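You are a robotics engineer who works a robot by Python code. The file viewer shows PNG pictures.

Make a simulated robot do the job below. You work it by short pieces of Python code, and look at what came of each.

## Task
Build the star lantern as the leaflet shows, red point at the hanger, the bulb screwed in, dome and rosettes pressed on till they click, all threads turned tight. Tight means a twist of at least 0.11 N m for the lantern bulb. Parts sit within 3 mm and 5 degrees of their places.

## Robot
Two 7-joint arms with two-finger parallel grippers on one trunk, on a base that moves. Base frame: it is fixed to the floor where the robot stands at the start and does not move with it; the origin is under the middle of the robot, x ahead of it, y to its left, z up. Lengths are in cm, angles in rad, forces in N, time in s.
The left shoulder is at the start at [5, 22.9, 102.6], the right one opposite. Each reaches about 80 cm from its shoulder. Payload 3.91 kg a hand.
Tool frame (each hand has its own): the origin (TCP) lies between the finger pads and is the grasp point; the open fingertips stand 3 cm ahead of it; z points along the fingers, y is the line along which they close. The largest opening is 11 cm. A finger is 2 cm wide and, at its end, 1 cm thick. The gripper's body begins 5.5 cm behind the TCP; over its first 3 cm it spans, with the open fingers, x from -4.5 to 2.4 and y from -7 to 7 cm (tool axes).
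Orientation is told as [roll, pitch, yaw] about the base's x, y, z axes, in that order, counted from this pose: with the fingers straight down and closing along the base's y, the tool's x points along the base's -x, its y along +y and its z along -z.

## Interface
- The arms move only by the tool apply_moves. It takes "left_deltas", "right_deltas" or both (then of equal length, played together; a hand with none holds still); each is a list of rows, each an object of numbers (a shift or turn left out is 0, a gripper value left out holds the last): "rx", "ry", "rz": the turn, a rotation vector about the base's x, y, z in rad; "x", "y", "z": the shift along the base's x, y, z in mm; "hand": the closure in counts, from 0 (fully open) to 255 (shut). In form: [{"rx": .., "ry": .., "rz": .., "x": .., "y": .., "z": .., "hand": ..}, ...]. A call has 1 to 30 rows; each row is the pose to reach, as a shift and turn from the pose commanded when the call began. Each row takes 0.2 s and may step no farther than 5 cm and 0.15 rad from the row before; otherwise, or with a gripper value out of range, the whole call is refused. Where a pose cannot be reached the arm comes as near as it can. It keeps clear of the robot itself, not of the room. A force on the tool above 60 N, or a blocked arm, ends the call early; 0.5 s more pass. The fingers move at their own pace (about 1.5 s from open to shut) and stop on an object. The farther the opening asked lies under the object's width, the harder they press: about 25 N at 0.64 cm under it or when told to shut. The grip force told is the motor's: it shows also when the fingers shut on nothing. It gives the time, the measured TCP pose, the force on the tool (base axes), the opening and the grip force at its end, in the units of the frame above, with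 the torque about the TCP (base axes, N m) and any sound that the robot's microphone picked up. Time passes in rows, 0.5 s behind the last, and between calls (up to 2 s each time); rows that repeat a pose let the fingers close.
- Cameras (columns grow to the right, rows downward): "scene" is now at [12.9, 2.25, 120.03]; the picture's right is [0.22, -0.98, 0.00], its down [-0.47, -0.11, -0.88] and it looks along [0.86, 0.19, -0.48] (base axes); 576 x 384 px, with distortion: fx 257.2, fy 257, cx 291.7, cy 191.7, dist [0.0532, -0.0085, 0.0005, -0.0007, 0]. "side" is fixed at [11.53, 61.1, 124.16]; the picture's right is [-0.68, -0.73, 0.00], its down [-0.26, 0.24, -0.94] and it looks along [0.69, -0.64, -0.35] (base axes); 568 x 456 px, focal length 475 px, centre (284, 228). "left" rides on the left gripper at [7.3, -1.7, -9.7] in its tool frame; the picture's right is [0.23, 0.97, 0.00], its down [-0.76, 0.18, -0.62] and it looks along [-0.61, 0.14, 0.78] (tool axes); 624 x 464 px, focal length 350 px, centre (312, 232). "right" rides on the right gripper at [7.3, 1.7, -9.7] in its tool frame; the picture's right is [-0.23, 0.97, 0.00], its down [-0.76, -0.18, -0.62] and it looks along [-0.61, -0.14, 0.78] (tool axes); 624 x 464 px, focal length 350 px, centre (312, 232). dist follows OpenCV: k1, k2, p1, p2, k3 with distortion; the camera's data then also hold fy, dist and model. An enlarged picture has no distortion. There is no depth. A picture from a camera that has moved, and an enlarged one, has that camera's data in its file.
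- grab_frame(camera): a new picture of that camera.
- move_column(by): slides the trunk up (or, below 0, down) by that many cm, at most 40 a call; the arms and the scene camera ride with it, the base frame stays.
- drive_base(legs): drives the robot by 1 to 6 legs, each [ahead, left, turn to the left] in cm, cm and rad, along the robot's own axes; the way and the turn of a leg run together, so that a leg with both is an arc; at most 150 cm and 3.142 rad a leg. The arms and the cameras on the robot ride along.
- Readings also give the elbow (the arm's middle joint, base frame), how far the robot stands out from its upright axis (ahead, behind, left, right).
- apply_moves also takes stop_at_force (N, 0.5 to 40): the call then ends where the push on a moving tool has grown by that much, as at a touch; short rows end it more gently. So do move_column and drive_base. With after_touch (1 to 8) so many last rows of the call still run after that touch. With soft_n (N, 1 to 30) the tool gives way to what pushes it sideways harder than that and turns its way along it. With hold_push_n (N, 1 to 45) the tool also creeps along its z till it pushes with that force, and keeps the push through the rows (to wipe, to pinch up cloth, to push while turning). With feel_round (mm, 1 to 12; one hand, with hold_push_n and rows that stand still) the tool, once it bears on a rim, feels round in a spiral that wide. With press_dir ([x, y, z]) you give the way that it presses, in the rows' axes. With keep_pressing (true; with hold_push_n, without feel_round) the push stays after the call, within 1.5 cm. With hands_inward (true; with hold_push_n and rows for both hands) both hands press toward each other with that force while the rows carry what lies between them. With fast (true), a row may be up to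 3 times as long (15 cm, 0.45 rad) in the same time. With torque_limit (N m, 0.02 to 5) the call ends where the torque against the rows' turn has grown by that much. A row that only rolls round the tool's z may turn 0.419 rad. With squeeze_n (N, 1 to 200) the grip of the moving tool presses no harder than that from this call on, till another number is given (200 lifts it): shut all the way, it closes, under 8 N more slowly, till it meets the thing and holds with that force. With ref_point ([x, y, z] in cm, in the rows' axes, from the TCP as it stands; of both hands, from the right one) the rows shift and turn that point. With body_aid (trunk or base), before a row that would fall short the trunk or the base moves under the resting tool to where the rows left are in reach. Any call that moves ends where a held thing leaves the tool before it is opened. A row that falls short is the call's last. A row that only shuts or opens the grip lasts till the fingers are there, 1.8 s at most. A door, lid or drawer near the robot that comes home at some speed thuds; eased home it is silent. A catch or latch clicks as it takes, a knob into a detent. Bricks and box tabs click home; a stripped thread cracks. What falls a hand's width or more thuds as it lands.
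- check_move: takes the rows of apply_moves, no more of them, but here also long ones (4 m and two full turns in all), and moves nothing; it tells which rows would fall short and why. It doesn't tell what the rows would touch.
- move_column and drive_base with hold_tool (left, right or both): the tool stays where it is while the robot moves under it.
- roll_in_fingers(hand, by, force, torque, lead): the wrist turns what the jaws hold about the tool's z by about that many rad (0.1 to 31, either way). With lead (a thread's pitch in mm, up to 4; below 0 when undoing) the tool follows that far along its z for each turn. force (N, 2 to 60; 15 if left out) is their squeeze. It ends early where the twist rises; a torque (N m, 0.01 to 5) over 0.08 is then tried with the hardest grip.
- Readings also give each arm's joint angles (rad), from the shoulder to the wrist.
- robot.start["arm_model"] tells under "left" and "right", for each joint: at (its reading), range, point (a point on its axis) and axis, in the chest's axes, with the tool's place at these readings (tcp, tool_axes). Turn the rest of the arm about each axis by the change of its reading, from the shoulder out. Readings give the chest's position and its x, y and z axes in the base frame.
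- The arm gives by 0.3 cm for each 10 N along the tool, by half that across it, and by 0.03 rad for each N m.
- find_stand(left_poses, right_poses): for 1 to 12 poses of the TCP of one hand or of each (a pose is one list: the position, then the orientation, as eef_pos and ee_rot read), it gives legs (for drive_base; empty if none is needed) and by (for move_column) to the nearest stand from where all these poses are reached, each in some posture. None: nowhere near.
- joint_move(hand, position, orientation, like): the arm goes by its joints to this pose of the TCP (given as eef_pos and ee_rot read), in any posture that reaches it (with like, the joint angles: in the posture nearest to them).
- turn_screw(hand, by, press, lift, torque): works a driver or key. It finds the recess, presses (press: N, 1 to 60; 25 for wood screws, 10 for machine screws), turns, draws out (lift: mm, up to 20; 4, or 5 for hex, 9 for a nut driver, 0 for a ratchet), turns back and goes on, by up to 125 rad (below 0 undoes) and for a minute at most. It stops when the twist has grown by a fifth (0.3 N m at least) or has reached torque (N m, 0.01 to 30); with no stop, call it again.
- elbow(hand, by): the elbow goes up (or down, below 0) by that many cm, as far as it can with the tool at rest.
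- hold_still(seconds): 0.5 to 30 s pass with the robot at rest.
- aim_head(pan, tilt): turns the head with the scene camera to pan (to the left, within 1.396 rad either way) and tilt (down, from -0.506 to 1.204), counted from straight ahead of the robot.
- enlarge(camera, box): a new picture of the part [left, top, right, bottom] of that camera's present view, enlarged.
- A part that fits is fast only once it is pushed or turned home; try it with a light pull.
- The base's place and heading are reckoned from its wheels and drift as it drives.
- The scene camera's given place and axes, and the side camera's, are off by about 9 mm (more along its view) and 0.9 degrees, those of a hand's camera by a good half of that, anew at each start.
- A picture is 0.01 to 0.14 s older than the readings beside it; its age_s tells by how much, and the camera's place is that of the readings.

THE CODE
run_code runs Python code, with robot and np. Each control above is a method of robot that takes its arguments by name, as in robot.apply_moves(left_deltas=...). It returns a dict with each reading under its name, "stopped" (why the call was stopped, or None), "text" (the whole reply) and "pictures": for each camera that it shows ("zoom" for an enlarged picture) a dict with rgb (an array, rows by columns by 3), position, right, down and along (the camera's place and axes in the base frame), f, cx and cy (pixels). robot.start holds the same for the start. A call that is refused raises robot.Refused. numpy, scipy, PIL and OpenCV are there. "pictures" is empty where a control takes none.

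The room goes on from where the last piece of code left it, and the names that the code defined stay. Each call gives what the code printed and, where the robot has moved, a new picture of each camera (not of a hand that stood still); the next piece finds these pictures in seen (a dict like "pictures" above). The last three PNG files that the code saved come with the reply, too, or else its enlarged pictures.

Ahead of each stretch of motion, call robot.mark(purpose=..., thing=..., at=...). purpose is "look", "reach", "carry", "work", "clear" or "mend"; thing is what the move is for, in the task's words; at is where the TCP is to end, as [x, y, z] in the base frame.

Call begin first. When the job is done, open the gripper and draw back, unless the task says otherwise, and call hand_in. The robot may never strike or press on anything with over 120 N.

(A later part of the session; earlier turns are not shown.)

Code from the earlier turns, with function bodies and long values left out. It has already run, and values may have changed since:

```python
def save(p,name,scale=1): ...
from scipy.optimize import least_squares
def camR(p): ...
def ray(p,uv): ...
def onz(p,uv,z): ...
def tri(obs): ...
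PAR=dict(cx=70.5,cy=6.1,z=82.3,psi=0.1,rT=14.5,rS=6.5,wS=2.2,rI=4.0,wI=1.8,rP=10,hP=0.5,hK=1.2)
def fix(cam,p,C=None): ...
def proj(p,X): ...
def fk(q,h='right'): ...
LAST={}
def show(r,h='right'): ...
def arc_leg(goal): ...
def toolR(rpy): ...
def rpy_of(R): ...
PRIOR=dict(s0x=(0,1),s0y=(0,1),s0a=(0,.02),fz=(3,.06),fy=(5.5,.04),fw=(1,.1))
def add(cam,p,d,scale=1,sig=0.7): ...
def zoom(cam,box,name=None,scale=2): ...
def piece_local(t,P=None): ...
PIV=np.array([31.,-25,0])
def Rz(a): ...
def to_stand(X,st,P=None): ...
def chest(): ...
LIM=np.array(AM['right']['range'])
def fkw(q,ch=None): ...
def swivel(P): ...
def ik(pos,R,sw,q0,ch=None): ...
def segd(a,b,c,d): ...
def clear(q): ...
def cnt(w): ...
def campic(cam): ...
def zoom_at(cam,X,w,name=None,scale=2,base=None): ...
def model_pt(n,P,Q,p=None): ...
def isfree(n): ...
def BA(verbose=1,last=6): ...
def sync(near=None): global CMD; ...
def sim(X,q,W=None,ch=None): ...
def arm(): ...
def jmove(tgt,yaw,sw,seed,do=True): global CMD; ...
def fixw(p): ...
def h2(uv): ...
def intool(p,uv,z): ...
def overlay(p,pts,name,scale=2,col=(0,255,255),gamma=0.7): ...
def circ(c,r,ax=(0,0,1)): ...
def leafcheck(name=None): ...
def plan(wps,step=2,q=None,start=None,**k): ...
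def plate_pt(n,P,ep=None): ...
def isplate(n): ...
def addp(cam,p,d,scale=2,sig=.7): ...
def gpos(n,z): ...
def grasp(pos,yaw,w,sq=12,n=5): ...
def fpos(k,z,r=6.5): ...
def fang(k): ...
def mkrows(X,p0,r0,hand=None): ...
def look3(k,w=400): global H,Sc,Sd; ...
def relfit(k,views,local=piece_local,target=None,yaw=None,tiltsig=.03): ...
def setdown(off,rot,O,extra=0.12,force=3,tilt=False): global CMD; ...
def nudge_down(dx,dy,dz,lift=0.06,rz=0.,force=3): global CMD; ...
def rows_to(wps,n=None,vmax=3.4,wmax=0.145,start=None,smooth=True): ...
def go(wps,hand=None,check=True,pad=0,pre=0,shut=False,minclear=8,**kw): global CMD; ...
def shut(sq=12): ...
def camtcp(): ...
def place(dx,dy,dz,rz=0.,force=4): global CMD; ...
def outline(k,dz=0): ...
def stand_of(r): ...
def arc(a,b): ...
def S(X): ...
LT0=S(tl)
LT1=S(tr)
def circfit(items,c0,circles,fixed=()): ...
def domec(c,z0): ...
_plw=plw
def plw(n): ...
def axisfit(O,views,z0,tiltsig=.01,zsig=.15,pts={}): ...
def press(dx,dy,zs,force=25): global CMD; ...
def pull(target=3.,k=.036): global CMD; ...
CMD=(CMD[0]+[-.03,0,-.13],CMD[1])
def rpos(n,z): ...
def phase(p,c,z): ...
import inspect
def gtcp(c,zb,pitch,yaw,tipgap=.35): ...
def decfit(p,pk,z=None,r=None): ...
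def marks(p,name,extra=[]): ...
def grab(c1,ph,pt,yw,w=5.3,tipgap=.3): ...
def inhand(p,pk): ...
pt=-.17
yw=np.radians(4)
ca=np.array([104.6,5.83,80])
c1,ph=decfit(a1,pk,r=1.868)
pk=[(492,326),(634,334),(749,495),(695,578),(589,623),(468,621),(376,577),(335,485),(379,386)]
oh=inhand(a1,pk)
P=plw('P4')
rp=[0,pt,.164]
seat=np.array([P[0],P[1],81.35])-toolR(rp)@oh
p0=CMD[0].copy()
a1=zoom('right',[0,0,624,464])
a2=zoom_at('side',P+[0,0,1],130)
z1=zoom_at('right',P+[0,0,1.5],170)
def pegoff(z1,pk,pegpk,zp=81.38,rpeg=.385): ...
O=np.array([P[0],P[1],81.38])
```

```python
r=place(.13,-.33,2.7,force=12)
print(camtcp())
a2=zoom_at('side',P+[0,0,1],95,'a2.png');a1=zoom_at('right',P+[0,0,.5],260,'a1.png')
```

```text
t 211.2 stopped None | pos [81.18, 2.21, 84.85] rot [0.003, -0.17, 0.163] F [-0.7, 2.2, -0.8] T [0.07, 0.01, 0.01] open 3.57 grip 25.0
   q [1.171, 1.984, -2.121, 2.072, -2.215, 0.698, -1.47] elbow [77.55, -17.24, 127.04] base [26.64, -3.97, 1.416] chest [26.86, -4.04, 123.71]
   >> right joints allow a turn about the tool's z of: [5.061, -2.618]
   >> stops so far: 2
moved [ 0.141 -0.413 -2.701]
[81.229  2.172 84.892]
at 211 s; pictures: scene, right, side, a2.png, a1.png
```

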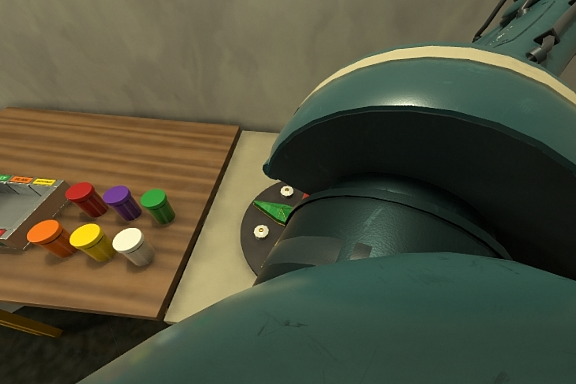

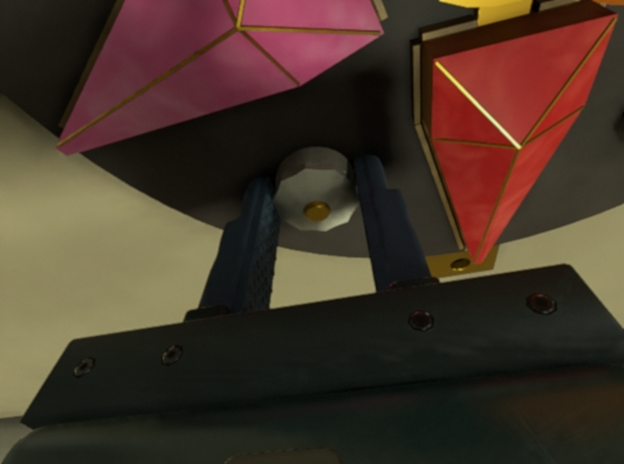

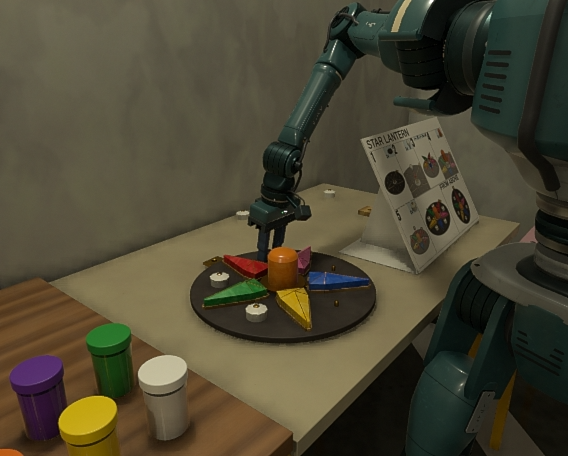

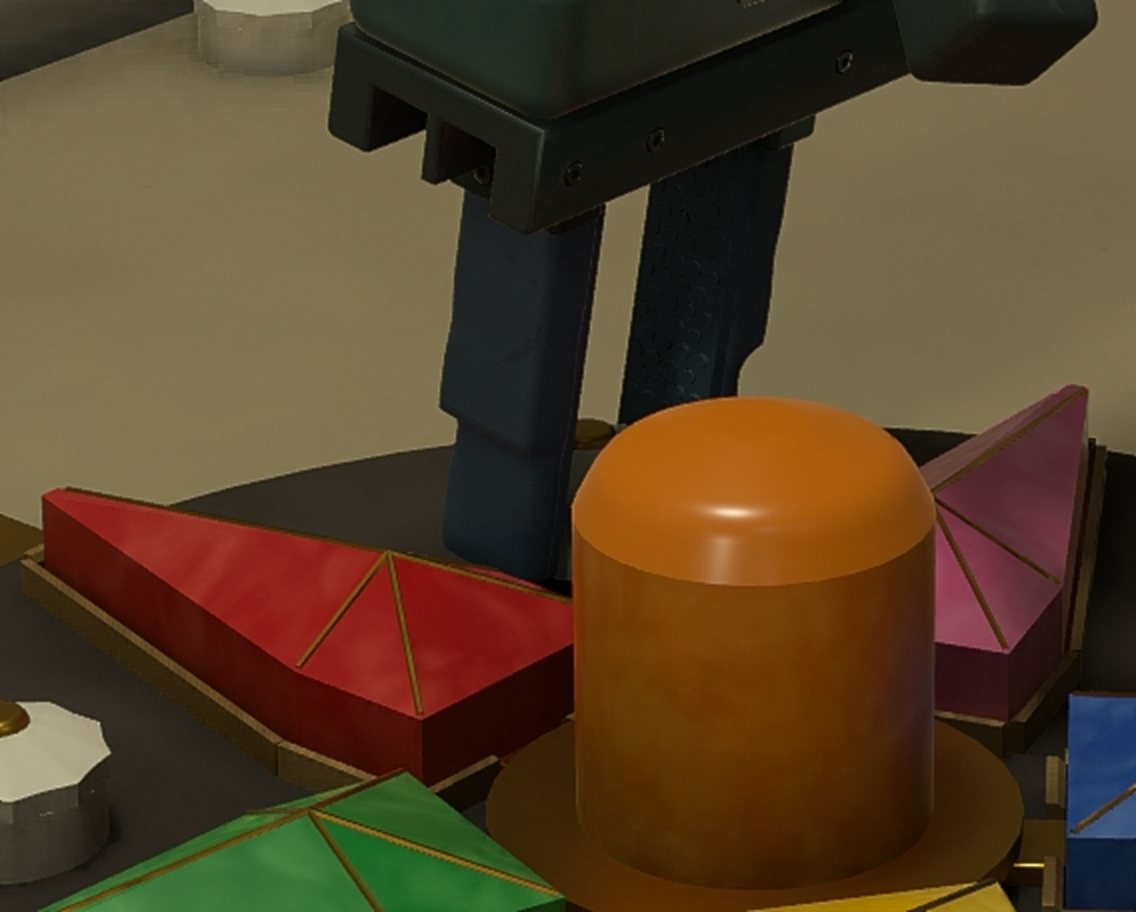

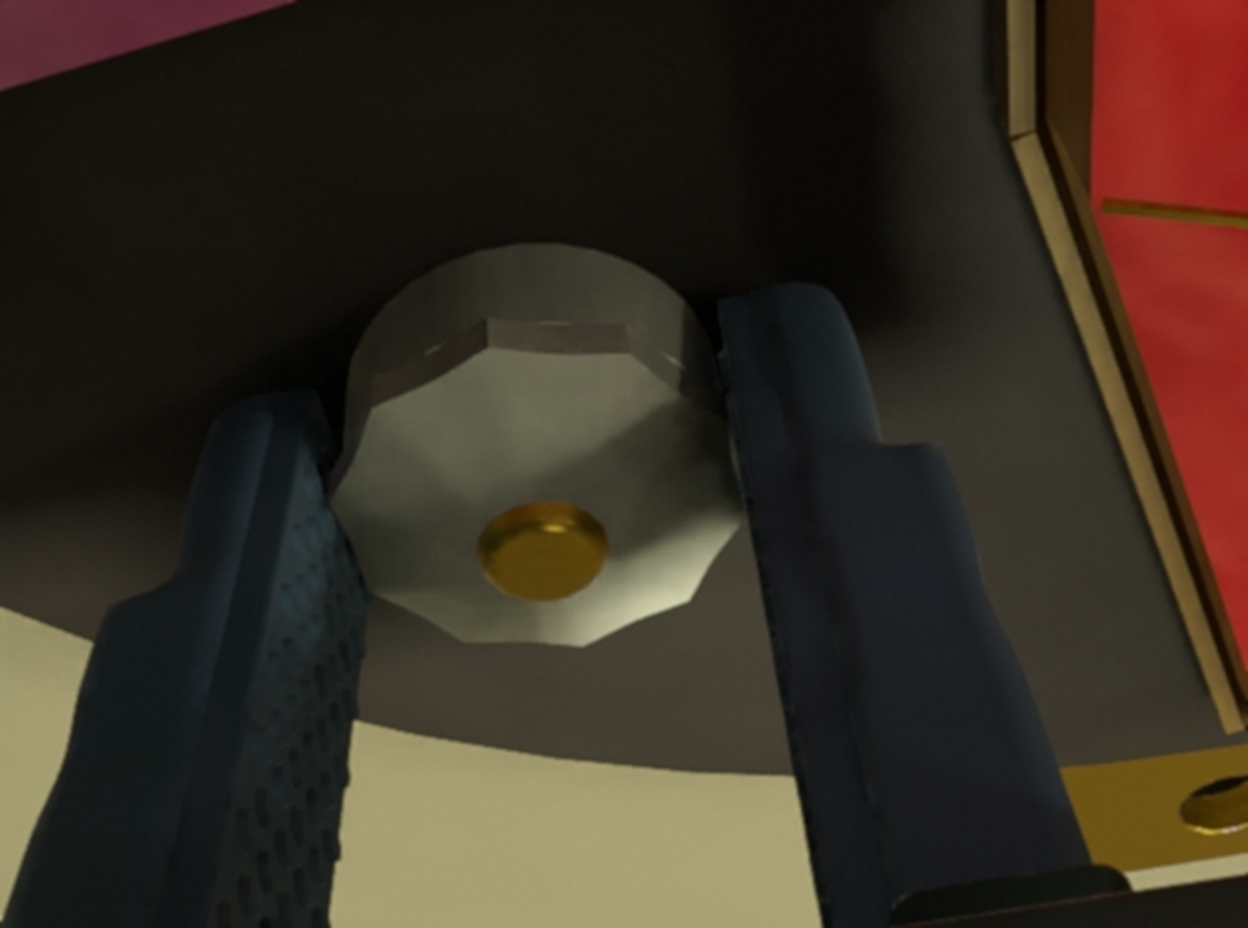

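```python
robot.mark(purpose='work',thing='rosette',at=[float(v) for v in seat])
r=press(-.02,.07,[.18,.36,.52,.64,.7])
if 'heard' in r['text']:
    t0=camtcp();r=pull(2.5,.038);print('rose by',camtcp()-t0)
a1=zoom('right',[0,0,624,464],'a1.png')
```

```text
t 212.5 stopped None | pos [81.18, 2.18, 84.79] rot [0.001, -0.172, 0.164] F [-1.9, -1.1, 14.9] T [0.0, -0.03, 0.0] open 3.57 grip 24.9
   q [1.171, 1.974, -2.126, 2.065, -2.222, 0.696, -1.459] elbow [77.68, -17.15, 126.85] base [26.63, -3.98, 1.416] chest [26.83, -4.01, 123.71]
   >> right joints allow a turn about the tool's z of: [5.061, -2.618]
   >> heard: snap
   >> stops so far: 2
moved [-0.085  0.021 -0.108]
t 213.1 stopped None | pos [81.18, 2.17, 84.79] rot [0.001, -0.171, 0.164] F [0.5, 1.8, -2.2] T [0.06, -0.06, -0.02] open 3.57 grip 24.9
   q [1.168, 1.979, -2.121, 2.072, -2.224, 0.698, -1.457] elbow [77.77, -17.16, 126.99] base [26.64, -3.97, 1.416] chest [26.89, -3.94, 123.65]
   >> right joints allow a turn about the tool's z of: [5.061, -2.618]
   >> stops so far: 2
rose by [ 0.001 -0.011  0.008]
at 213 s; pictures: scene, side, a1.png
```

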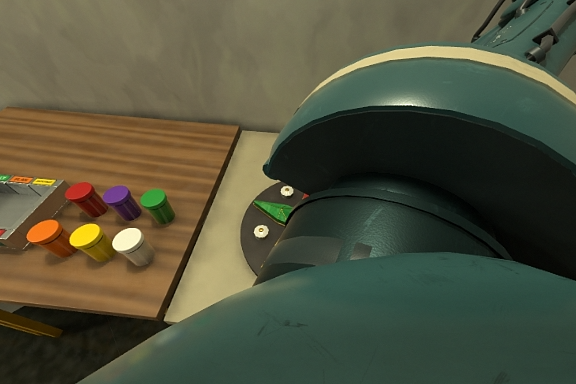

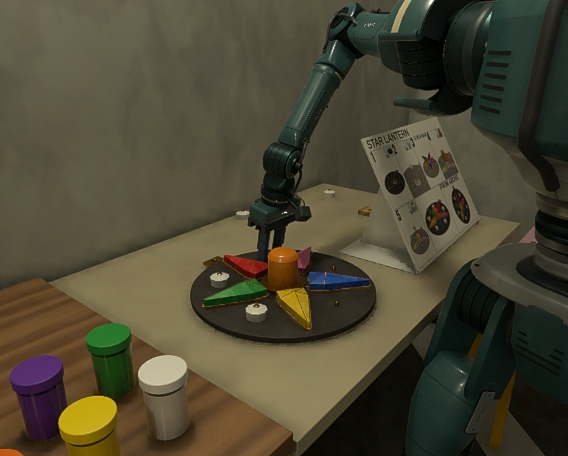

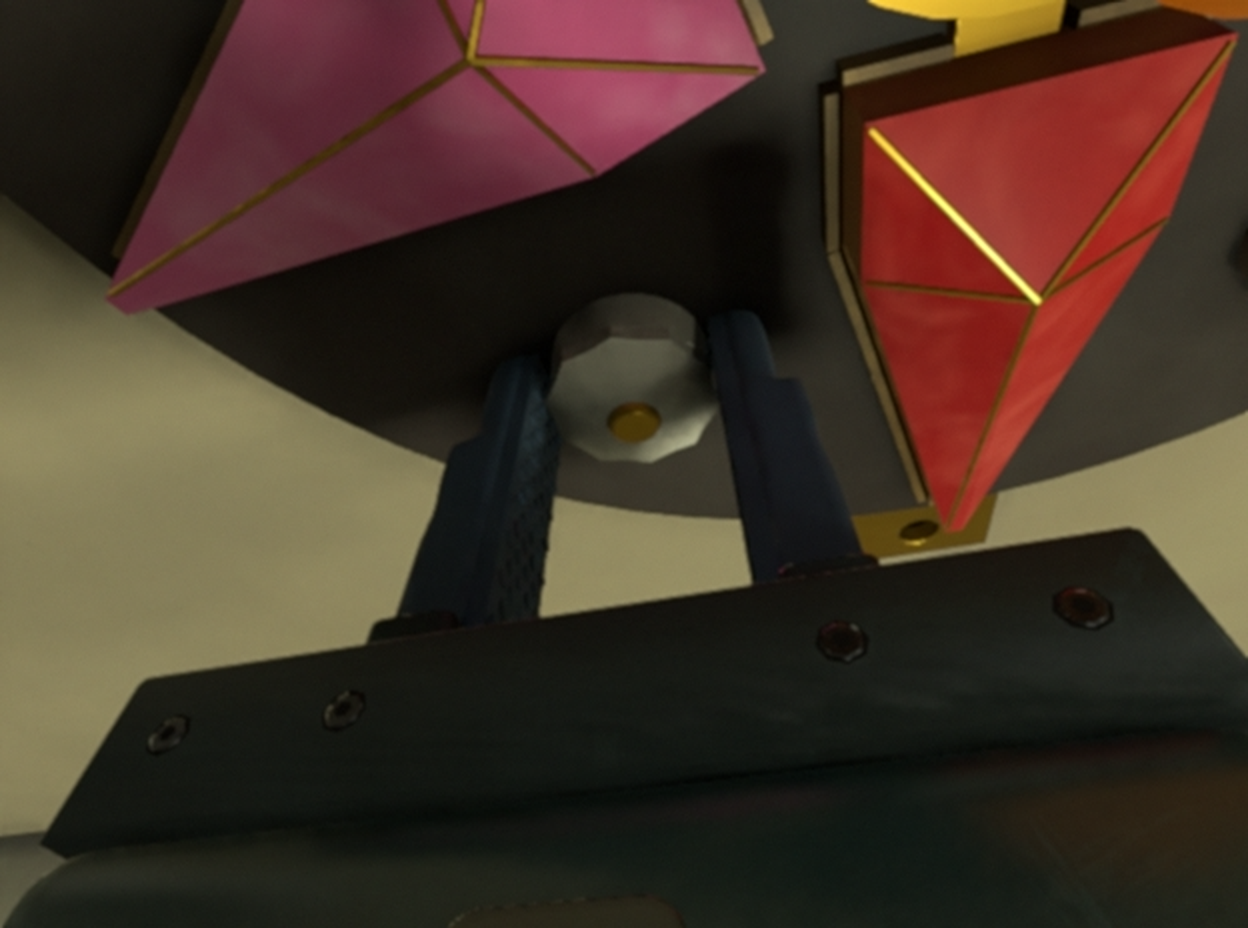

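```python
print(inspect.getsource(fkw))
s=zoom('side',[300,160,400,240],'s.png')
print('thing',onz(fixw(zoom('side',[0,0,568,456])),np.array([364,212.]),80.5))
print([k for k in LAST if 'chest' in k or 'stands' in k], LAST.get('stands out'))
print({k:LAST[k] for k in LAST if 'chest' in k or 'stands' in k or k.startswith('left_eef') or k=='left_elbow'})
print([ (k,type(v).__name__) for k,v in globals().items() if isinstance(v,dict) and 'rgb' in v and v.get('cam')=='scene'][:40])
```

```text
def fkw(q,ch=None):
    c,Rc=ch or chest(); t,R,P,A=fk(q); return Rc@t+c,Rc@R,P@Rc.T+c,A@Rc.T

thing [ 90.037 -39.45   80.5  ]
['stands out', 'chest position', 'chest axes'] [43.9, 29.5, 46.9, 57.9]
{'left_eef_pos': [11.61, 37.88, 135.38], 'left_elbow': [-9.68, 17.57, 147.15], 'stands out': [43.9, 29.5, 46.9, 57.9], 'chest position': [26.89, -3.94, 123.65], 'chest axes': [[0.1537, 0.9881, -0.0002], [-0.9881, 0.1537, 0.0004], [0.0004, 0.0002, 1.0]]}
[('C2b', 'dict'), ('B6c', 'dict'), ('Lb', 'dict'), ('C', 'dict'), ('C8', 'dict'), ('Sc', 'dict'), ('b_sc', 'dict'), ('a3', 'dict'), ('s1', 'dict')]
at 213 s; pictures: s.png
```

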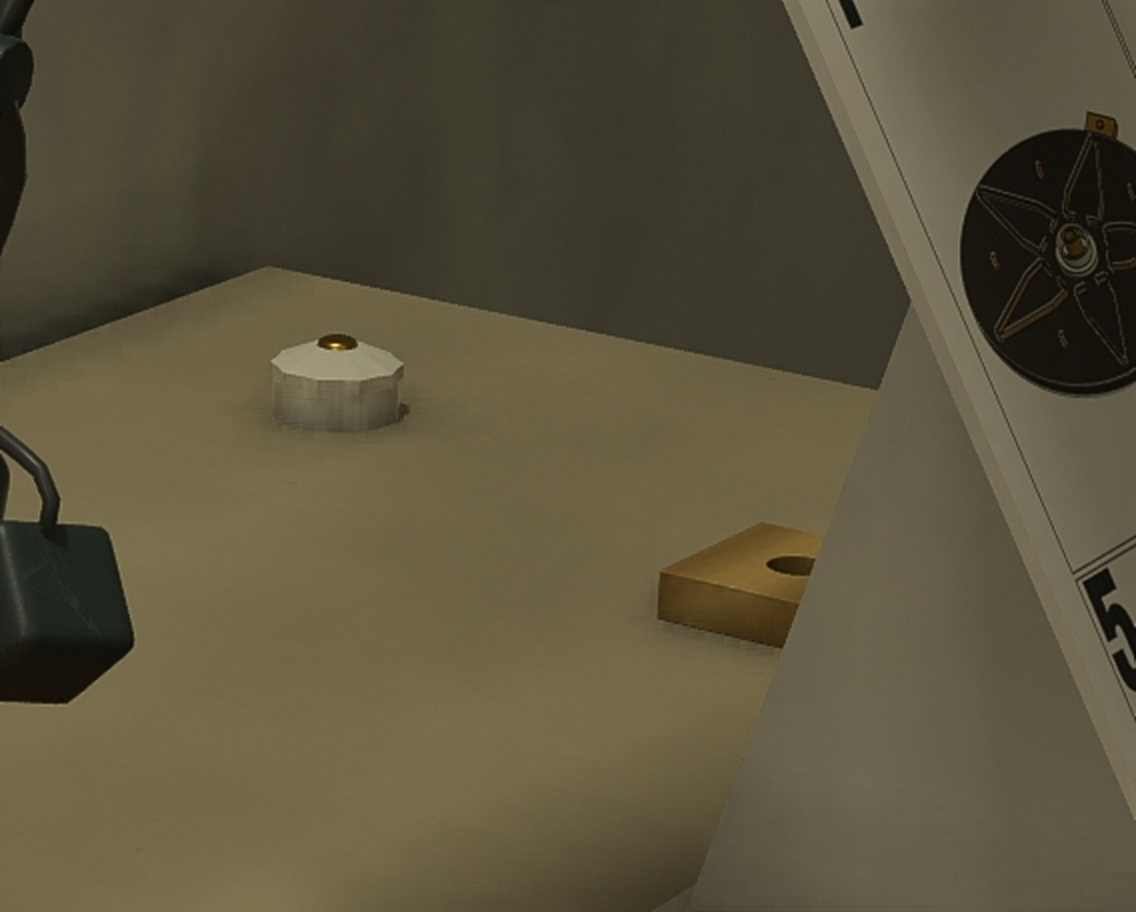

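```python
def chof(b): return (np.array([b[0]+.2,b[1]+.05,123.7]),Rz(b[2]))
def clr(q,ch):
    t,R,P,A=fkw(q,ch);cam=t+R@[8,1.7,-10.5]
    return np.array([segd(P[1],P[3],LT0,LT1),segd(P[3],P[5],LT0,LT1),segd(P[5],t+3*R[:,2],LT0,LT1),segd(cam,cam+[0,0,3],LT0,LT1)])
def seg(q,start,wps,ch,label,verbose=True):
    X=rows_to(wps,start=start);o=sim(X,q,ch=ch);Q=np.array([a for a,e in o]);cl=np.min([clr(a,ch) for a in Q],0)
    P=fkw(Q[-1],ch)[2]
    if verbose: print('  ',label,len(X),'err %.3f'%max(e for a,e in o),'clear',cl.round(1),'margin',np.minimum(Q-LIM[:,0],LIM[:,1]-Q).min(0).round(2),'sw %.2f'%swivel(P))
    return Q[-1],(X[-1][:3],X[-1][3:])
b0=np.array(LAST['robot x, y, heading']);rd=rpos('rd',80);re_=rpos('re',80)
def whole(b1,order=('P3','P2'),p1=-.3,p2=-.25):
    print(b1,'u %.1f'%(b1[0]*.9877+b1[1]*.1564),order)
    q=np.array(LAST['right_joint angles']);ch=chof(b0)
    q,st=seg(q,CMD,[(CMD[0]+[0,0,4.4],CMD[1]),([93,-1,93],[0,-.22,.03])],ch,'lift')
    m=99
    for s in np.linspace(0,1,21):
        ch=chof(b0+(np.array(b1)-b0)*s);q=sim([np.r_[st[0],st[1]]],q,ch=ch)[-1][0];m=np.minimum(m,clr(q,ch))
    print('   drive',m.round(1),q.round(2),'shoulder',fkw(q,ch)[2][1].round(1))
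    for c,pt,yw,pn,via in[(rd,p1,-.162,order[0],[]),(re_,p2,.147-.628,order[1],[([98,-12,92],[0,p2,-.1])])]:
        t=gtcp(c,79.95,pt,yw);rp=[0,pt,.164];s_=gtcp(plw(pn),81.38,pt,.164)
        pre=[] if c is rd else [(st[0]+[0,0,5],st[1]),([80,-1,93],rp)]
        q,st=seg(q,st,pre+via+[(t+[-1,0,5],[0,pt,yw]),(t,[0,pt,yw])],ch,'pick')
        q,st=seg(q,st,[(t+[-1,0,5],[0,pt,yw])]+via+[([80,-1,93],rp),(s_+[0,0,5],rp),(s_,rp)],ch,'set '+pn)
for b1 in[(30.8,-25,.95),(29.8,-20,1.05),(29.8,-22,1.15),(29.0,-15,1.0)]: whole(b1)
```

```text
(30.8, -25, 0.95) u 26.5 ('P3', 'P2')
   lift 8 err 0.000 clear [20.5 12.6 17.3 17. ] margin [1.82 0.42 0.51 0.38 0.69 1.2  1.03] sw 0.97
   drive [12.7 13.6 21.9 18.4] [ 1.3   0.85 -1.53  1.32 -1.93  1.33 -1.69] shoulder [ 52.5 -34.2 123.7]
   pick 10 err 0.000 clear [ 8.3  8.9 22.3 18.7] margin [1.68 1.09 1.03 0.4  0.93 0.69 0.81] sw 1.44
   set P3 19 err 0.000 clear [ 7.2  1.6 11.6 12.9] margin [1.7  1.12 0.85 0.47 0.5  0.47 0.9 ] sw 1.62
   pick 26 err 0.000 clear [ 7.9  2.6 11.5 11.6] margin [1.7  1.   0.84 0.47 0.53 0.47 0.83] sw 0.87
   set P2 29 err 0.000 clear [ 3.7  3.1 13.3 11.5] margin [1.7  0.68 0.85 0.67 0.62 0.4  0.87] sw 1.75
(29.8, -20, 1.05) u 26.3 ('P3', 'P2')
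   lift 8 err 0.000 clear [20.5 12.6 17.3 17. ] margin [1.82 0.42 0.51 0.38 0.69 1.2  1.03] sw 0.97
   drive [14.1 15.1 21.9 18.4] [ 1.25  1.18 -1.54  1.55 -1.92  1.28 -1.67] shoulder [ 52.4 -27.  123.7]
   pick 10 err 0.000 clear [10.5 11.4 22.3 18.7] margin [1.72 1.34 1.02 0.72 0.95 0.75 0.9 ] sw 1.25
   set P3 19 err 0.000 clear [ 8.9  1.8 11.6 12.9] margin [1.76 1.26 0.84 0.25 0.4  0.5  0.94] sw 1.54
   pick 26 err 0.000 clear [ 9.6  2.9 11.5 11.6] margin [1.75 0.83 0.49 0.25 0.44 0.5  0.44] sw 0.49
   set P2 29 err 0.000 clear [ 5.   4.6 13.3 11.5] margin [1.75 0.83 0.53 0.42 0.55 0.37 0.53] sw 1.74
(29.8, -22, 1.15) u 26.0 ('P3', 'P2')
   lift 8 err 0.000 clear [20.5 12.6 17.3 17. ] margin [1.82 0.42 0.51 0.38 0.69 1.2  1.03] sw 0.97
   drive [14.8 16.  21.9 18.4] [ 1.24  1.28 -1.54  1.58 -1.9   1.26 -1.64] shoulder [ 52.9 -26.7 123.7]
   pick 10 err 0.000 clear [11.6 12.8 22.3 18.7] margin [1.74 1.23 0.98 0.78 0.97 0.77 0.94] sw 1.16
   set P3 19 err 0.000 clear [ 9.9  2.  11.6 12.9] margin [1.77 1.15 0.84 0.24 0.41 0.52 0.99] sw 1.50
   pick 26 err 0.000 clear [10.6  3.2 11.5 11.6] margin [1.77 0.74 0.13 0.24 0.45 0.52 0.37] sw 0.33
   set P2 29 err 0.000 clear [ 5.7  5.6 13.3 11.5] margin [1.76 0.74 0.27 0.4  0.57 0.38 0.52] sw 1.71
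(29.0, -15, 1.0) u 26.3 ('P3', 'P2')
   lift 8 err 0.000 clear [20.5 12.6 17.3 17. ] margin [1.82 0.42 0.51 0.38 0.69 1.2  1.03] sw 0.97
   drive [14.3 14.7 21.9 18.4] [ 1.24  1.24 -1.54  1.6  -1.91  1.25 -1.73] shoulder [ 51.2 -23.1 123.7]
   pick 10 err 0.000 clear [10.4 11.  22.3 18.7] margin [1.73 1.3  1.01 0.71 0.95 0.78 0.81] sw 1.24
   set P3 19 err 0.000 clear [ 9.2  2.4 11.6 12.9] margin [1.78 1.2  0.82 0.17 0.33 0.54 0.86] sw 1.49
   pick 26 err 0.000 clear [ 9.9  3.5 11.5 11.6] margin [1.77 0.86 0.53 0.17 0.37 0.54 0.17] sw 0.36
   set P2 29 err 0.000 clear [ 5.1  5.  13.3 11.5] margin [1.75 0.86 0.52 0.31 0.5  0.36 0.26] sw 1.74
at 213 s; pictures: none, as the robot has not moved
```

```python
def toswivel(q,st,ch,sw):
    P=fkw(q,ch)[2];s0=swivel(P);z0=P[3][2];m=99
    for s in np.linspace(s0,sw,12): q,e,P=ik(st[0],toolR(st[1]),s,q,ch);m=np.minimum(m,clr(q,ch))
    print('   elbow %.2f->%.2f dz %.1f err %.2f'%(s0,swivel(P),P[3][2]-z0,e),q.round(2));return q
def whole(b1,sw,order=('P3','P2'),p1=-.3,p2=-.2,sw0=None,yre=.147-.628):
    print(b1,'u %.1f'%(b1[0]*.9877+b1[1]*.1564),order)
    q=np.array(LAST['right_joint angles']);ch=chof(b0)
    q,st=seg(q,CMD,[(CMD[0]+[0,0,4.4],CMD[1]),([93,-1,93],[0,-.22,.03])],ch,'lift',False)
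    if sw0 is not None: q=toswivel(q,st,ch,sw0)
    m=99
    for s in np.linspace(0,1,21):
        ch=chof(b0+(np.array(b1)-b0)*s);q=sim([np.r_[st[0],st[1]]],q,ch=ch)[-1][0];m=np.minimum(m,clr(q,ch))
    print('   drive',m.round(1),q.round(2),'shoulder',fkw(q,ch)[2][1].round(1))
    if sw is not None: q=toswivel(q,st,ch,sw)
    for c,pt,yw,pn,via in[(rd,p1,-.162,order[0],[]),(re_,p2,yre,order[1],[([98,-12,92],[0,p2,-.1])])]:
        t=gtcp(c,79.95,pt,yw);rp=[0,pt,.164];s_=gtcp(plw(pn),81.38,pt,.164)
        pre=[] if c is rd else [(st[0]+[0,0,5],st[1]),([80,-1,93],rp)]
        q,st=seg(q,st,pre+via+[(t+[-1,0,5],[0,pt,yw]),(t,[0,pt,yw])],ch,'pick')
        q,st=seg(q,st,[(t+[-1,0,5],[0,pt,yw])]+via+[([80,-1,93],rp),(s_+[0,0,5],rp),(s_,rp)],ch,'set '+pn)
    print('   end',q.round(2),fkw(q,ch)[2][[3,5]].round(0))
for b1,sw in[((30.8,-25,.95),.8),((30.8,-25,.95),.5),((30.3,-22,.95),.7),((30.3,-22,.95),.4)]: whole(b1,sw)
```

```text
(30.8, -25, 0.95) u 26.5 ('P3', 'P2')
   drive [12.7 13.6 21.9 18.4] [ 1.3   0.85 -1.53  1.32 -1.93  1.33 -1.69] shoulder [ 52.5 -34.2 123.7]
   elbow 1.54->0.80 dz 11.1 err 0.00 [ 1.85  0.65 -2.52  1.32 -1.35  0.88 -1.66]
   pick 10 err 0.000 clear [10.8 11.4 22.3 18.7] margin [1.13 1.04 0.04 0.4  1.51 1.14 0.78] sw 0.70
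   set P3 19 err 0.000 clear [13.1  8.2 11.6 12.9] margin [1.04 0.8  0.01 0.47 0.76 1.01 0.87] sw 0.89
   pick 26 err 0.000 clear [15.1  9.2 11.5 11.7] margin [1.   0.82 0.01 0.47 0.8  1.01 0.64] sw 0.57
   set P2 29 err 0.000 clear [16.1 12.7 13.8 11.6] margin [1.06 0.51 0.02 0.69 1.06 0.92 0.72] sw 1.07
   end [ 1.57  0.11 -2.25  1.65 -1.8   1.05 -0.7 ] [[ 72. -10. 122.]
 [ 54.   5. 103.]]
(30.8, -25, 0.95) u 26.5 ('P3', 'P2')
   drive [12.7 13.6 21.9 18.4] [ 1.3   0.85 -1.53  1.32 -1.93  1.33 -1.69] shoulder [ 52.5 -34.2 123.7]
   elbow 1.54->0.75 dz 11.6 err 0.06 [ 1.87  0.63 -2.57  1.32 -1.31  0.85 -1.67]
   pick 10 err 0.000 clear [10.8 11.4 22.3 18.7] margin [1.12 1.04 0.01 0.4  1.54 1.16 0.78] sw 0.69
   set P3 19 err 0.000 clear [13.2  8.2 11.6 12.9] margin [1.04 0.8  0.01 0.47 0.76 1.01 0.87] sw 0.89
   pick 26 err 0.000 clear [15.1  9.2 11.5 11.7] margin [1.   0.82 0.01 0.47 0.8  1.01 0.64] sw 0.57
   set P2 29 err 0.000 clear [16.1 12.7 13.8 11.6] margin [1.06 0.51 0.02 0.69 1.06 0.92 0.72] sw 1.07
   end [ 1.57  0.11 -2.25  1.65 -1.8   1.05 -0.7 ] [[ 72. -10. 122.]
 [ 54.   5. 103.]]
(30.3, -22, 0.95) u 26.5 ('P3', 'P2')
   drive [13.  13.9 21.9 18.4] [ 1.29  0.95 -1.53  1.41 -1.93  1.32 -1.7 ] shoulder [ 52.  -31.2 123.7]
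   elbow 1.53->0.80 dz 11.5 err 0.02 [ 1.9   0.73 -2.57  1.41 -1.39  0.85 -1.65]
   pick 10 err 0.000 clear [12.  12.9 22.3 18.7] margin [1.09 1.14 0.01 0.52 1.46 1.16 0.8 ] sw 0.69
   set P3 19 err 0.000 clear [13.9  7.7 11.6 12.9] margin [1.03 0.92 0.01 0.38 0.66 0.95 0.87] sw 0.94
   pick 26 err 0.000 clear [14.5  8.7 11.5 11.7] margin [0.98 0.94 0.02 0.38 0.7  0.95 0.48] sw 0.49
   set P2 29 err 0.000 clear [15.8 12.6 13.8 11.6] margin [1.07 0.6  0.01 0.59 0.96 0.88 0.58] sw 1.13
   end [ 1.54  0.2  -2.22  1.77 -1.91  1.09 -0.64] [[ 74.  -9. 122.]
 [ 54.   5. 103.]]
(30.3, -22, 0.95) u 26.5 ('P3', 'P2')
   drive [13.  13.9 21.9 18.4] [ 1.29  0.95 -1.53  1.41 -1.93  1.32 -1.7 ] shoulder [ 52.  -31.2 123.7]
   elbow 1.53->0.80 dz 11.5 err 0.10 [ 1.89  0.72 -2.57  1.4  -1.39  0.85 -1.65]
   pick 10 err 0.000 clear [12.  12.9 22.3 18.7] margin [1.09 1.14 0.01 0.52 1.46 1.16 0.8 ] sw 0.69
   set P3 19 err 0.000 clear [13.9  7.7 11.6 12.9] margin [1.03 0.92 0.01 0.38 0.66 0.95 0.87] sw 0.94
   pick 26 err 0.000 clear [14.5  8.7 11.5 11.7] margin [0.98 0.94 0.02 0.38 0.7  0.95 0.48] sw 0.49
   set P2 29 err 0.000 clear [15.8 12.6 13.8 11.6] margin [1.07 0.6  0.01 0.59 0.96 0.88 0.58] sw 1.13
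   end [ 1.54  0.2  -2.22  1.77 -1.91  1.09 -0.64] [[ 74.  -9. 122.]
 [ 54.   5. 103.]]
at 213 s; pictures: none, as the robot has not moved
```

```python
ch=chof(b0)
for p1 in(-.33,):
  for ys in(.164,.164-.628,.164-1.257):
    q=np.array(LAST['right_joint angles']);t=gtcp(rd,79.95,p1,-.162);rp=[0,p1,ys];s_=gtcp(plw('P3'),81.38,p1,ys);print(p1,ys)
    q,st=seg(q,CMD,[(CMD[0]+[0,0,4.4],CMD[1]),([90,-1.5,90.5],[0,-.22,.06]),(t+[-2,.5,5],[0,p1,-.162]),(t,[0,p1,-.162])],ch,'pick');print('    ',q.round(2))
    q,st=seg(q,st,[(t+[-1,0,4],[0,p1,-.162]),([85,-3,91],[0,p1,-.162*.3+ys*.7]),(s_+[2,0,5.5],rp),(s_+[0,0,3],rp),(s_,rp)],ch,'set');P_=fkw(q,ch)[2];print('    ',q.round(2),P_[[3,5]].round(0),np.linalg.norm(P_[5]-P_[1]))
```

```text
-0.33 0.164
   pick 14 err 0.000 clear [ 9.5  9.5 17.2 16.4] margin [0.77 0.43 0.01 0.39 0.7  1.2  0.41] sw 1.28
     [ 2.19  2.03 -2.56  0.78 -1.66  0.81 -2.59]
   set 18 err 0.040 clear [10.7  7.3 10.3 13.2] margin [0.92 0.01 0.02 0.01 0.03 0.97 0.47] sw 1.03
     [ 1.53  2.55 -2.55  2.5  -2.83  1.   -1.49] [[ 64. -30. 123.]
 [ 65.  -6. 106.]] 23.113093469568657
-0.33 -0.46399999999999997
   pick 14 err 0.000 clear [ 9.5  9.5 17.2 16.4] margin [0.77 0.43 0.01 0.39 0.7  1.2  0.41] sw 1.28
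     [ 2.19  2.03 -2.56  0.78 -1.66  0.81 -2.59]
   set 18 err 0.012 clear [10.7  8.2 13.3 17.7] margin [0.92 0.11 0.01 0.01 0.04 0.64 0.47] sw 0.56
     [ 1.25  1.83 -2.55  2.46 -2.83  1.17 -0.14] [[ 79. -14. 124.]
 [ 63.  -1. 103.]] 24.235489805049237
-0.33 -1.093
   pick 14 err 0.000 clear [ 9.5  9.5 17.2 16.4] margin [0.77 0.43 0.01 0.39 0.7  1.2  0.41] sw 1.28
     [ 2.19  2.03 -2.56  0.78 -1.66  0.81 -2.59]
   set 18 err 0.000 clear [10.7  7.7 15.3 21.3] margin [0.92 0.23 0.01 0.05 0.43 0.47 0.47] sw 0.89
     [ 1.47  1.92 -2.56  2.38 -2.43  1.22  0.14] [[ 78. -17. 123.]
 [ 66.   2. 103.]] 26.27561655113331
at 213 s; pictures: none, as the robot has not moved
```

```python
import time
def whole(b1,sw,y3,y2,p1=-.3,p2=-.2,yre=.147-.628,viaP=[82,3,93.5]):
    print(b1,'u %.1f'%(b1[0]*.9877+b1[1]*.1564),'yaw',round(y3,2),round(y2,2),'pitch',p1,p2)
    q=np.array(LAST['right_joint angles']);ch=chof(b0)
    q,st=seg(q,CMD,[(CMD[0]+[0,0,4.4],CMD[1]),([93,-1,93],[0,-.22,.03])],ch,'lift',False)
    for s in np.linspace(0,1,21):
        ch=chof(b0+(np.array(b1)-b0)*s);q=sim([np.r_[st[0],st[1]]],q,ch=ch)[-1][0]
    q=toswivel(q,st,ch,sw)
    for c,pt,yw,pn,ys,via in[(rd,p1,-.162,'P3',y3,[]),(re_,p2,yre,'P2',y2,[([99,-12,92],[0,p2,yre])])]:
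        t=gtcp(c,79.95,pt,yw);rp=[0,pt,ys];s_=gtcp(plw(pn),81.38,pt,ys)
        pre=[] if c is rd else [(st[0]+[0,0,5],st[1]),(viaP,st[1])]
        q,st=seg(q,st,pre+via+[(t+[-1,0,5],[0,pt,yw]),(t,[0,pt,yw])],ch,'pick')
        mid=[] if c is rd else [([66,5,94],rp)]
        q,st=seg(q,st,[(t+[-1,0,5],[0,pt,yw])]+via+[(viaP,rp)]+mid+[(s_+[0,0,5],rp),(s_,rp)],ch,'set '+pn);print('      at peg',clr(q,ch).round(1),q.round(2))
y_=[.164,.164-.628,.164-1.257,.164-1.885]
for b1,sw,y3 in[((30.8,-25,.95),.8,y_[2]),((30.8,-25,.95),.8,y_[3]),((29.8,-22,1.15),.8,y_[2]),((30.6,-30,1.15),.8,y_[2])]: whole(b1,sw,y3,y_[1])
whole((30.8,-25,.95),.8,y_[2],y_[1],p1=-.42)
```

```text
(30.8, -25, 0.95) u 26.5 yaw -1.09 -0.46 pitch -0.3 -0.2
   elbow 1.54->0.80 dz 11.1 err 0.00 [ 1.85  0.65 -2.52  1.32 -1.35  0.88 -1.66]
   pick 10 err 0.000 clear [10.8 11.4 22.3 18.7] margin [1.13 1.04 0.04 0.4  1.51 1.14 0.78] sw 0.70
   set P3 19 err 0.000 clear [13.2 12.1 16.4 23.7] margin [1.08 0.66 0.01 0.56 1.47 0.86 0.88] sw 0.73
      at peg [20.2 12.1 17.6 25.1] [ 1.74  0.26 -2.55  1.7  -1.39  0.93  0.15]
   pick 27 err 0.000 clear [15.1 12.9 16.4 20.4] margin [1.03 0.67 0.02 0.76 1.3  0.84 0.64] sw 0.57
   set P2 30 err 0.000 clear [16.1 13.9 18.9 18.9] margin [1.07 0.44 0.01 0.83 1.28 0.88 0.72] sw 0.98
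      at peg [17.6 16.6 28.5 36.1] [ 1.6   0.04 -2.29  1.53 -1.57  1.05 -0.23]
(30.8, -25, 0.95) u 26.5 yaw -1.72 -0.46 pitch -0.3 -0.2
   elbow 1.54->0.80 dz 11.1 err 0.00 [ 1.85  0.65 -2.52  1.32 -1.35  0.88 -1.66]
   pick 10 err 0.000 clear [10.8 11.4 22.3 18.7] margin [1.13 1.04 0.04 0.4  1.51 1.14 0.78] sw 0.70
   set P3 21 err 0.000 clear [13.2 11.7 16.3 22.9] margin [1.11 0.72 0.01 0.56 1.6  0.78 0.87] sw 0.73
      at peg [19.8 11.7 17.2 24.1] [ 1.73  0.31 -2.55  1.61 -1.14  0.9   0.48]
   pick 29 err 0.000 clear [15.1 12.5 16.2 20.5] margin [1.02 0.73 0.01 0.83 1.3  0.76 0.64] sw 0.57
   set P2 30 err 0.000 clear [16.1 13.9 18.9 18.9] margin [1.07 0.44 0.02 0.83 1.28 0.88 0.72] sw 0.99
      at peg [17.5 16.5 28.5 36.1] [ 1.59  0.04 -2.29  1.53 -1.57  1.05 -0.23]
(29.8, -22, 1.15) u 26.0 yaw -1.09 -0.46 pitch -0.3 -0.2
   elbow 1.43->1.00 dz 7.7 err 0.08 [ 2.    1.13 -2.57  1.58 -1.63  0.96 -1.58]
   pick 10 err 0.000 clear [14.6 16.4 22.3 18.7] margin [0.99 1.34 0.01 0.78 1.22 1.05 0.9 ] sw 0.66
   set P3 19 err 0.000 clear [15.9 11.8 16.4 23.7] margin [1.07 1.12 0.01 0.49 1.15 0.79 0.96] sw 0.92
      at peg [18.4 11.8 17.6 25.1] [ 1.7   0.72 -2.5   1.96 -1.72  1.04  0.33]
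   pick 27 err 0.000 clear [ 5.9  4.6 16.4 20.4] margin [0.41 0.52 0.01 0.49 0.94 0.79 0.49] sw 1.66
   set P2 30 err 0.000 clear [ 7.1  5.3 18.9 18.9] margin [0.54 0.49 0.01 0.53 0.85 0.69 0.54] sw 1.03
      at peg [18.2 18.5 28.5 36.1] [ 1.61  0.37 -2.32  1.84 -1.76  1.06  0.  ]
(30.6, -30, 1.15) u 25.5 yaw -1.09 -0.46 pitch -0.3 -0.2
   elbow 1.49->0.83 dz 10.2 err 0.01 [ 1.89  0.84 -2.57  1.35 -1.39  0.9  -1.61]
   pick 10 err 0.000 clear [12.5 13.7 22.3 18.7] margin [1.09 1.26 0.01 0.54 1.46 1.11 0.89] sw 0.65
   set P3 19 err 0.000 clear [14.4 11.9 16.4 23.7] margin [1.1  0.84 0.02 0.67 1.46 0.82 0.96] sw 0.77
      at peg [19.7 11.9 17.6 25.1] [ 1.73  0.44 -2.55  1.69 -1.4   0.95  0.18]
   pick 27 err 0.000 clear [11.9 10.  16.4 20.4] margin [0.86 0.68 0.01 0.76 1.05 0.82 0.74] sw 0.62
   set P2 30 err 0.000 clear [12.4 11.8 18.9 18.9] margin [1.34 0.72 0.14 0.84 1.1  0.65 0.83] sw 1.29
      at peg [12.4 11.8 28.5 36.1] [ 1.42  0.31 -2.02  1.51 -1.76  1.26 -0.24]
(30.8, -25, 0.95) u 26.5 yaw -1.09 -0.46 pitch -0.42 -0.2
   elbow 1.54->0.80 dz 11.1 err 0.00 [ 1.85  0.65 -2.52  1.32 -1.35  0.88 -1.66]
   pick 10 err 0.000 clear [12.9 13.7 22.1 18.6] margin [1.13 1.07 0.01 0.64 1.43 1.15 1.1 ] sw 0.65
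   set P3 19 err 0.000 clear [14.7 12.9 17.9 23.8] margin [1.16 0.62 0.01 0.75 1.35 0.71 1.16] sw 0.78
      at peg [18.9 12.9 19.8 26.7] [ 1.68  0.22 -2.49  1.61 -1.36  1.09  0.13]
   pick 27 err 0.000 clear [15.1 13.4 17.9 20.4] margin [1.02 0.63 0.01 0.83 1.3  0.72 0.64] sw 0.57
   set P2 30 err 0.000 clear [16.1 13.9 18.9 18.9] margin [1.07 0.44 0.02 0.83 1.28 0.88 0.72] sw 0.99
      at peg [17.5 16.5 28.5 36.1] [ 1.59  0.04 -2.29  1.53 -1.57  1.05 -0.23]
at 213 s; pictures: none, as the robot has not moved
```

```python
robot.mark(purpose='clear',thing='rosette',at=[92.,1.,95.])
r=robot.apply_moves(right_deltas=[dict(hand=cnt(5.3))]);show(r)
r=go([(CMD[0]+[0,0,4.6],CMD[1]),([92,1,95],[0,-.25,.02])])
h1=zoom('right',[0,0,624,464],'h1.png');leafcheck()
b0=np.array(LAST['robot x, y, heading']);mid=np.array([28.6,-15,1.17]);b1=np.array([30.8,-25,.95])
q=np.array(LAST['right_joint angles']);m=99
for s in np.linspace(0,1,21):
    ch=chof(b0+(b1-b0)*s);q=sim([np.r_[CMD[0],CMD[1]]],q,ch=ch)[-1][0];m=np.minimum(m,clr(q,ch))
print('drive clear',m,arc(b0,mid),arc(mid,b1));assert m.min()>12
pt=-.38;yw=-.162;tg=gtcp(rd,79.95,pt,yw)
robot.mark(purpose='reach',thing='rosette',at=[float(v) for v in tg])
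r=robot.drive_base(legs=[arc(b0,mid),arc(mid,b1)],hold_tool='right');show(r);sync();arm();leafcheck()
```

```text
t 213.9 stopped None | pos [81.21, 2.2, 84.94] rot [0.001, -0.171, 0.164] F [0.2, -0.3, -0.3] T [-0.02, 0.01, 0.05] open 5.21 grip 0.1
   q [1.166, 1.984, -2.117, 2.077, -2.222, 0.702, -1.459] elbow [77.5, -17.24, 127.03] base [26.63, -3.97, 1.416] chest [26.85, -3.96, 123.68]
   >> left_mean force: [-0.19, -0.11, 0.16]
   >> right_mean force: [0.46, 0.09, -1.46]
   >> right joints allow a turn about the tool's z of: [5.061, -2.618]
   >> stops so far: 2
rows 8 sim clear [20.5 12.6 17.3] end q [ 1.13  2.16 -1.75  1.91 -1.79  0.88 -1.87]
t 215.9 stopped None | pos [92.27, 0.99, 95.02] rot [-0.002, -0.249, 0.021] F [0.1, 0.4, 0.1] T [0.0, 0.0, -0.04] open 5.21 grip 0.0
   q [1.159, 2.159, -1.765, 1.899, -1.798, 0.897, -1.878] elbow [74.89, -20.71, 129.79] base [26.63, -3.97, 1.416] chest [26.85, -3.98, 123.77]
   >> right joints allow a turn about the tool's z of: [5.061, -1.047]
   >> stops so far: 2
leaflet shift px (15 px = 1 cm) [(0, 0, 0.99), (0, 0, 0.97), (0, 0, 0.98)]
drive clear [13.078 14.039 22.488 19.466] [-10.092314370357403, -4.931735821535057, -0.246] [-7.663481583824522, -6.821651556483859, -0.21999999999999997]
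t 221.1 stopped None | pos [92.56, -0.12, 95.1] rot [0.004, -0.255, 0.005] F [0.0, -0.2, 0.1] T [-0.01, -0.01, -0.01] open 5.21 grip 0.0
   q [1.319, 0.799, -1.499, 1.325, -1.972, 1.393, -1.648] elbow [82.79, -29.22, 117.91] base [30.68, -24.97, 0.933] chest [31.11, -25.05, 123.72]
   >> stops so far: 2
swivel 1.59 clear [12.9 13.8 22.2]
leaflet shift px (15 px = 1 cm) [(0, 0, 1.0), (0, 0, 0.99), (0, 0, 0.99)]
at 221 s; pictures: scene, right, left, side, h1.png
```

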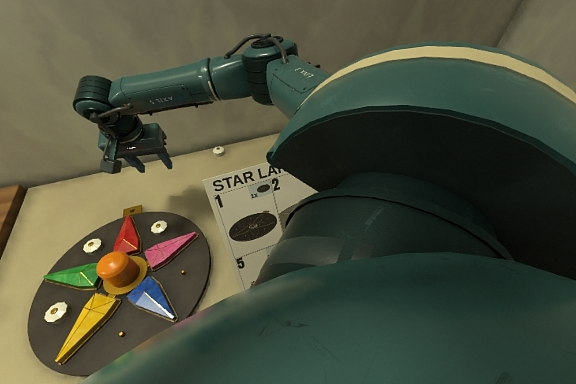

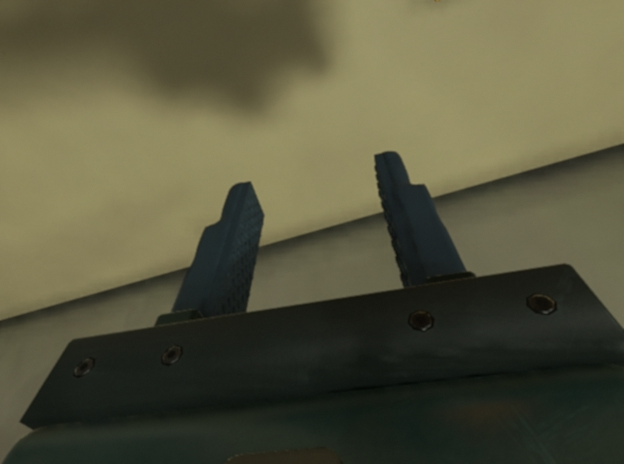

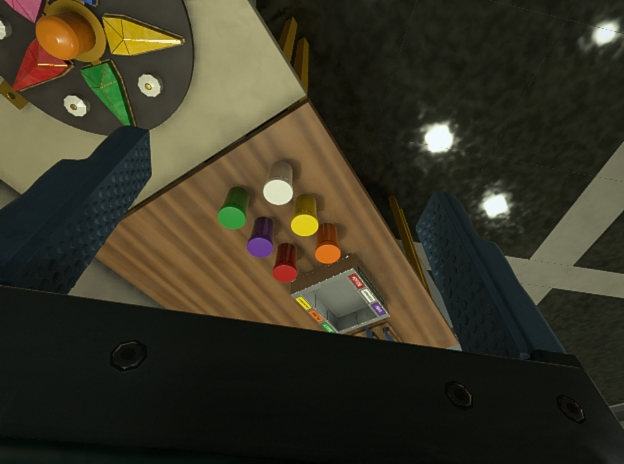

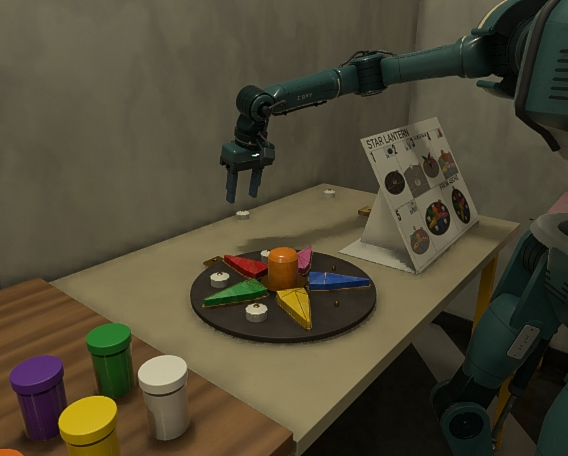

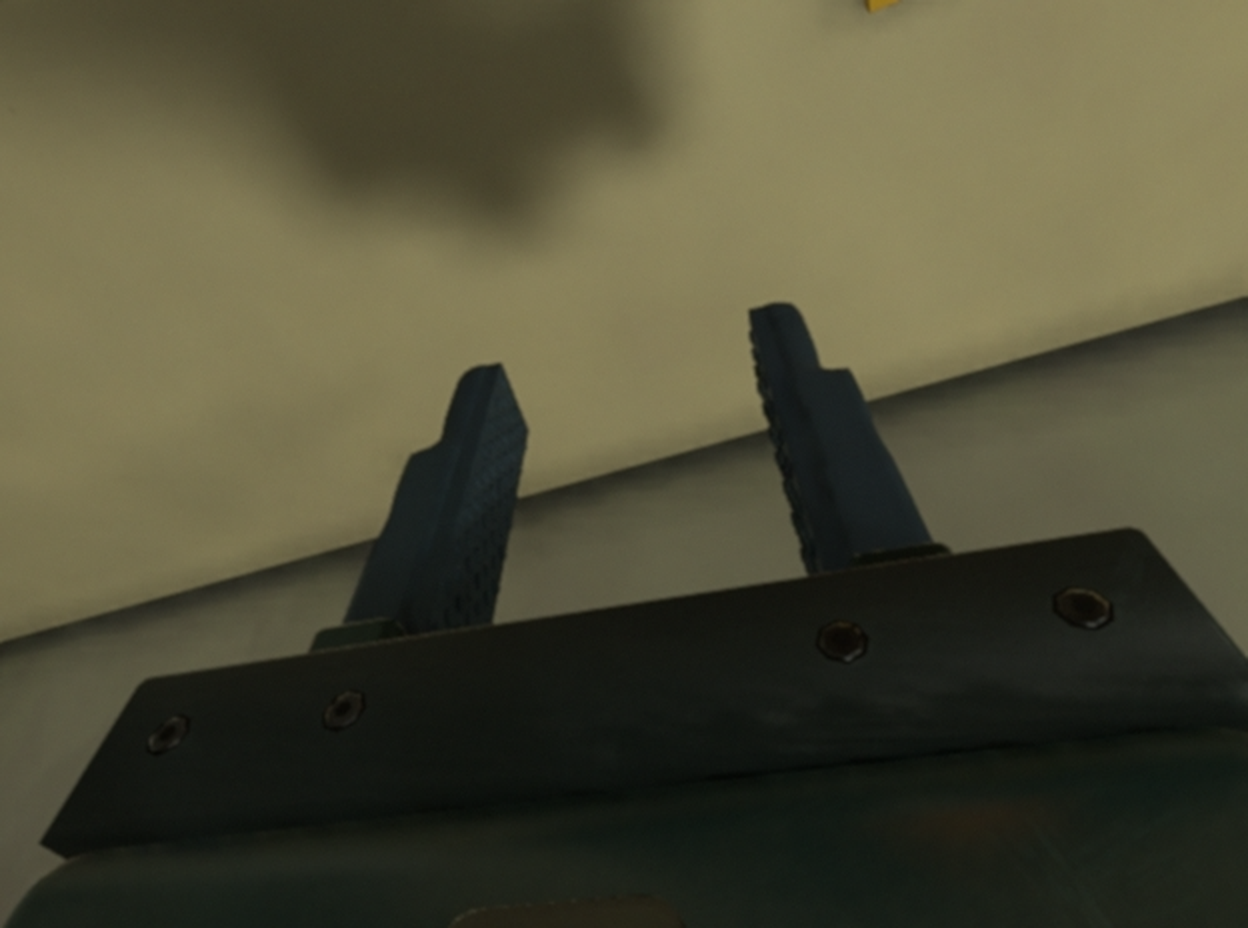

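```python
STAND=3
PAR.update(s3x=PAR['s2x'],s3y=PAR['s2y'],s3a=PAR['s2a']);PRIOR.update(s3x=(0,1),s3y=(0,1),s3a=(0,.02))
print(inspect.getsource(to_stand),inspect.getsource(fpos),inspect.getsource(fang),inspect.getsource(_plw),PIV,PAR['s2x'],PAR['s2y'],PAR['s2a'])
c3=zoom('scene',[10,195,250,355]);marks(c3,'o1.png')
c3b=zoom('scene',[170,120,266,184],'o2.png')
```

```text
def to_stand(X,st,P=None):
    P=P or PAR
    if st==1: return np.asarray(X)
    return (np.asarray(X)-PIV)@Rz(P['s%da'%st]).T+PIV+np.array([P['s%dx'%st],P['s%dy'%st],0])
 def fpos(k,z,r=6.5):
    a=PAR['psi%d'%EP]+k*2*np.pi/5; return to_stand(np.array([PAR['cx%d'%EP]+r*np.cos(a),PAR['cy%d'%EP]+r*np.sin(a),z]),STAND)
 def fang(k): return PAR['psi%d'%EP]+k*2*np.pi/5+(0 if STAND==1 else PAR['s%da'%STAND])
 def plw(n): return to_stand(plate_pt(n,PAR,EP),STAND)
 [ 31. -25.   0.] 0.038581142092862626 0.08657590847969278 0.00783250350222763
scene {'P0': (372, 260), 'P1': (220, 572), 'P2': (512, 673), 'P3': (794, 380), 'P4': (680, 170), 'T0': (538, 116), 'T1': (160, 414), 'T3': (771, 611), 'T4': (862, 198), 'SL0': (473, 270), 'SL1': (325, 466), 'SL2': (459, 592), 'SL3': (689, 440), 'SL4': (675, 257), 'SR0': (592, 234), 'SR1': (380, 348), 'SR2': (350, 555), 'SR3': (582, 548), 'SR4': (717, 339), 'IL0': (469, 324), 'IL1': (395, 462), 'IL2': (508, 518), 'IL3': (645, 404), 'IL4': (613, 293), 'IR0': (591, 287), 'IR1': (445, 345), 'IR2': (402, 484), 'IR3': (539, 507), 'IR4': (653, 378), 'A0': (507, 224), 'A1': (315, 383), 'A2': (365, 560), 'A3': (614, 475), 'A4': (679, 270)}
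at 221 s; pictures: o1.png, o2.png
```

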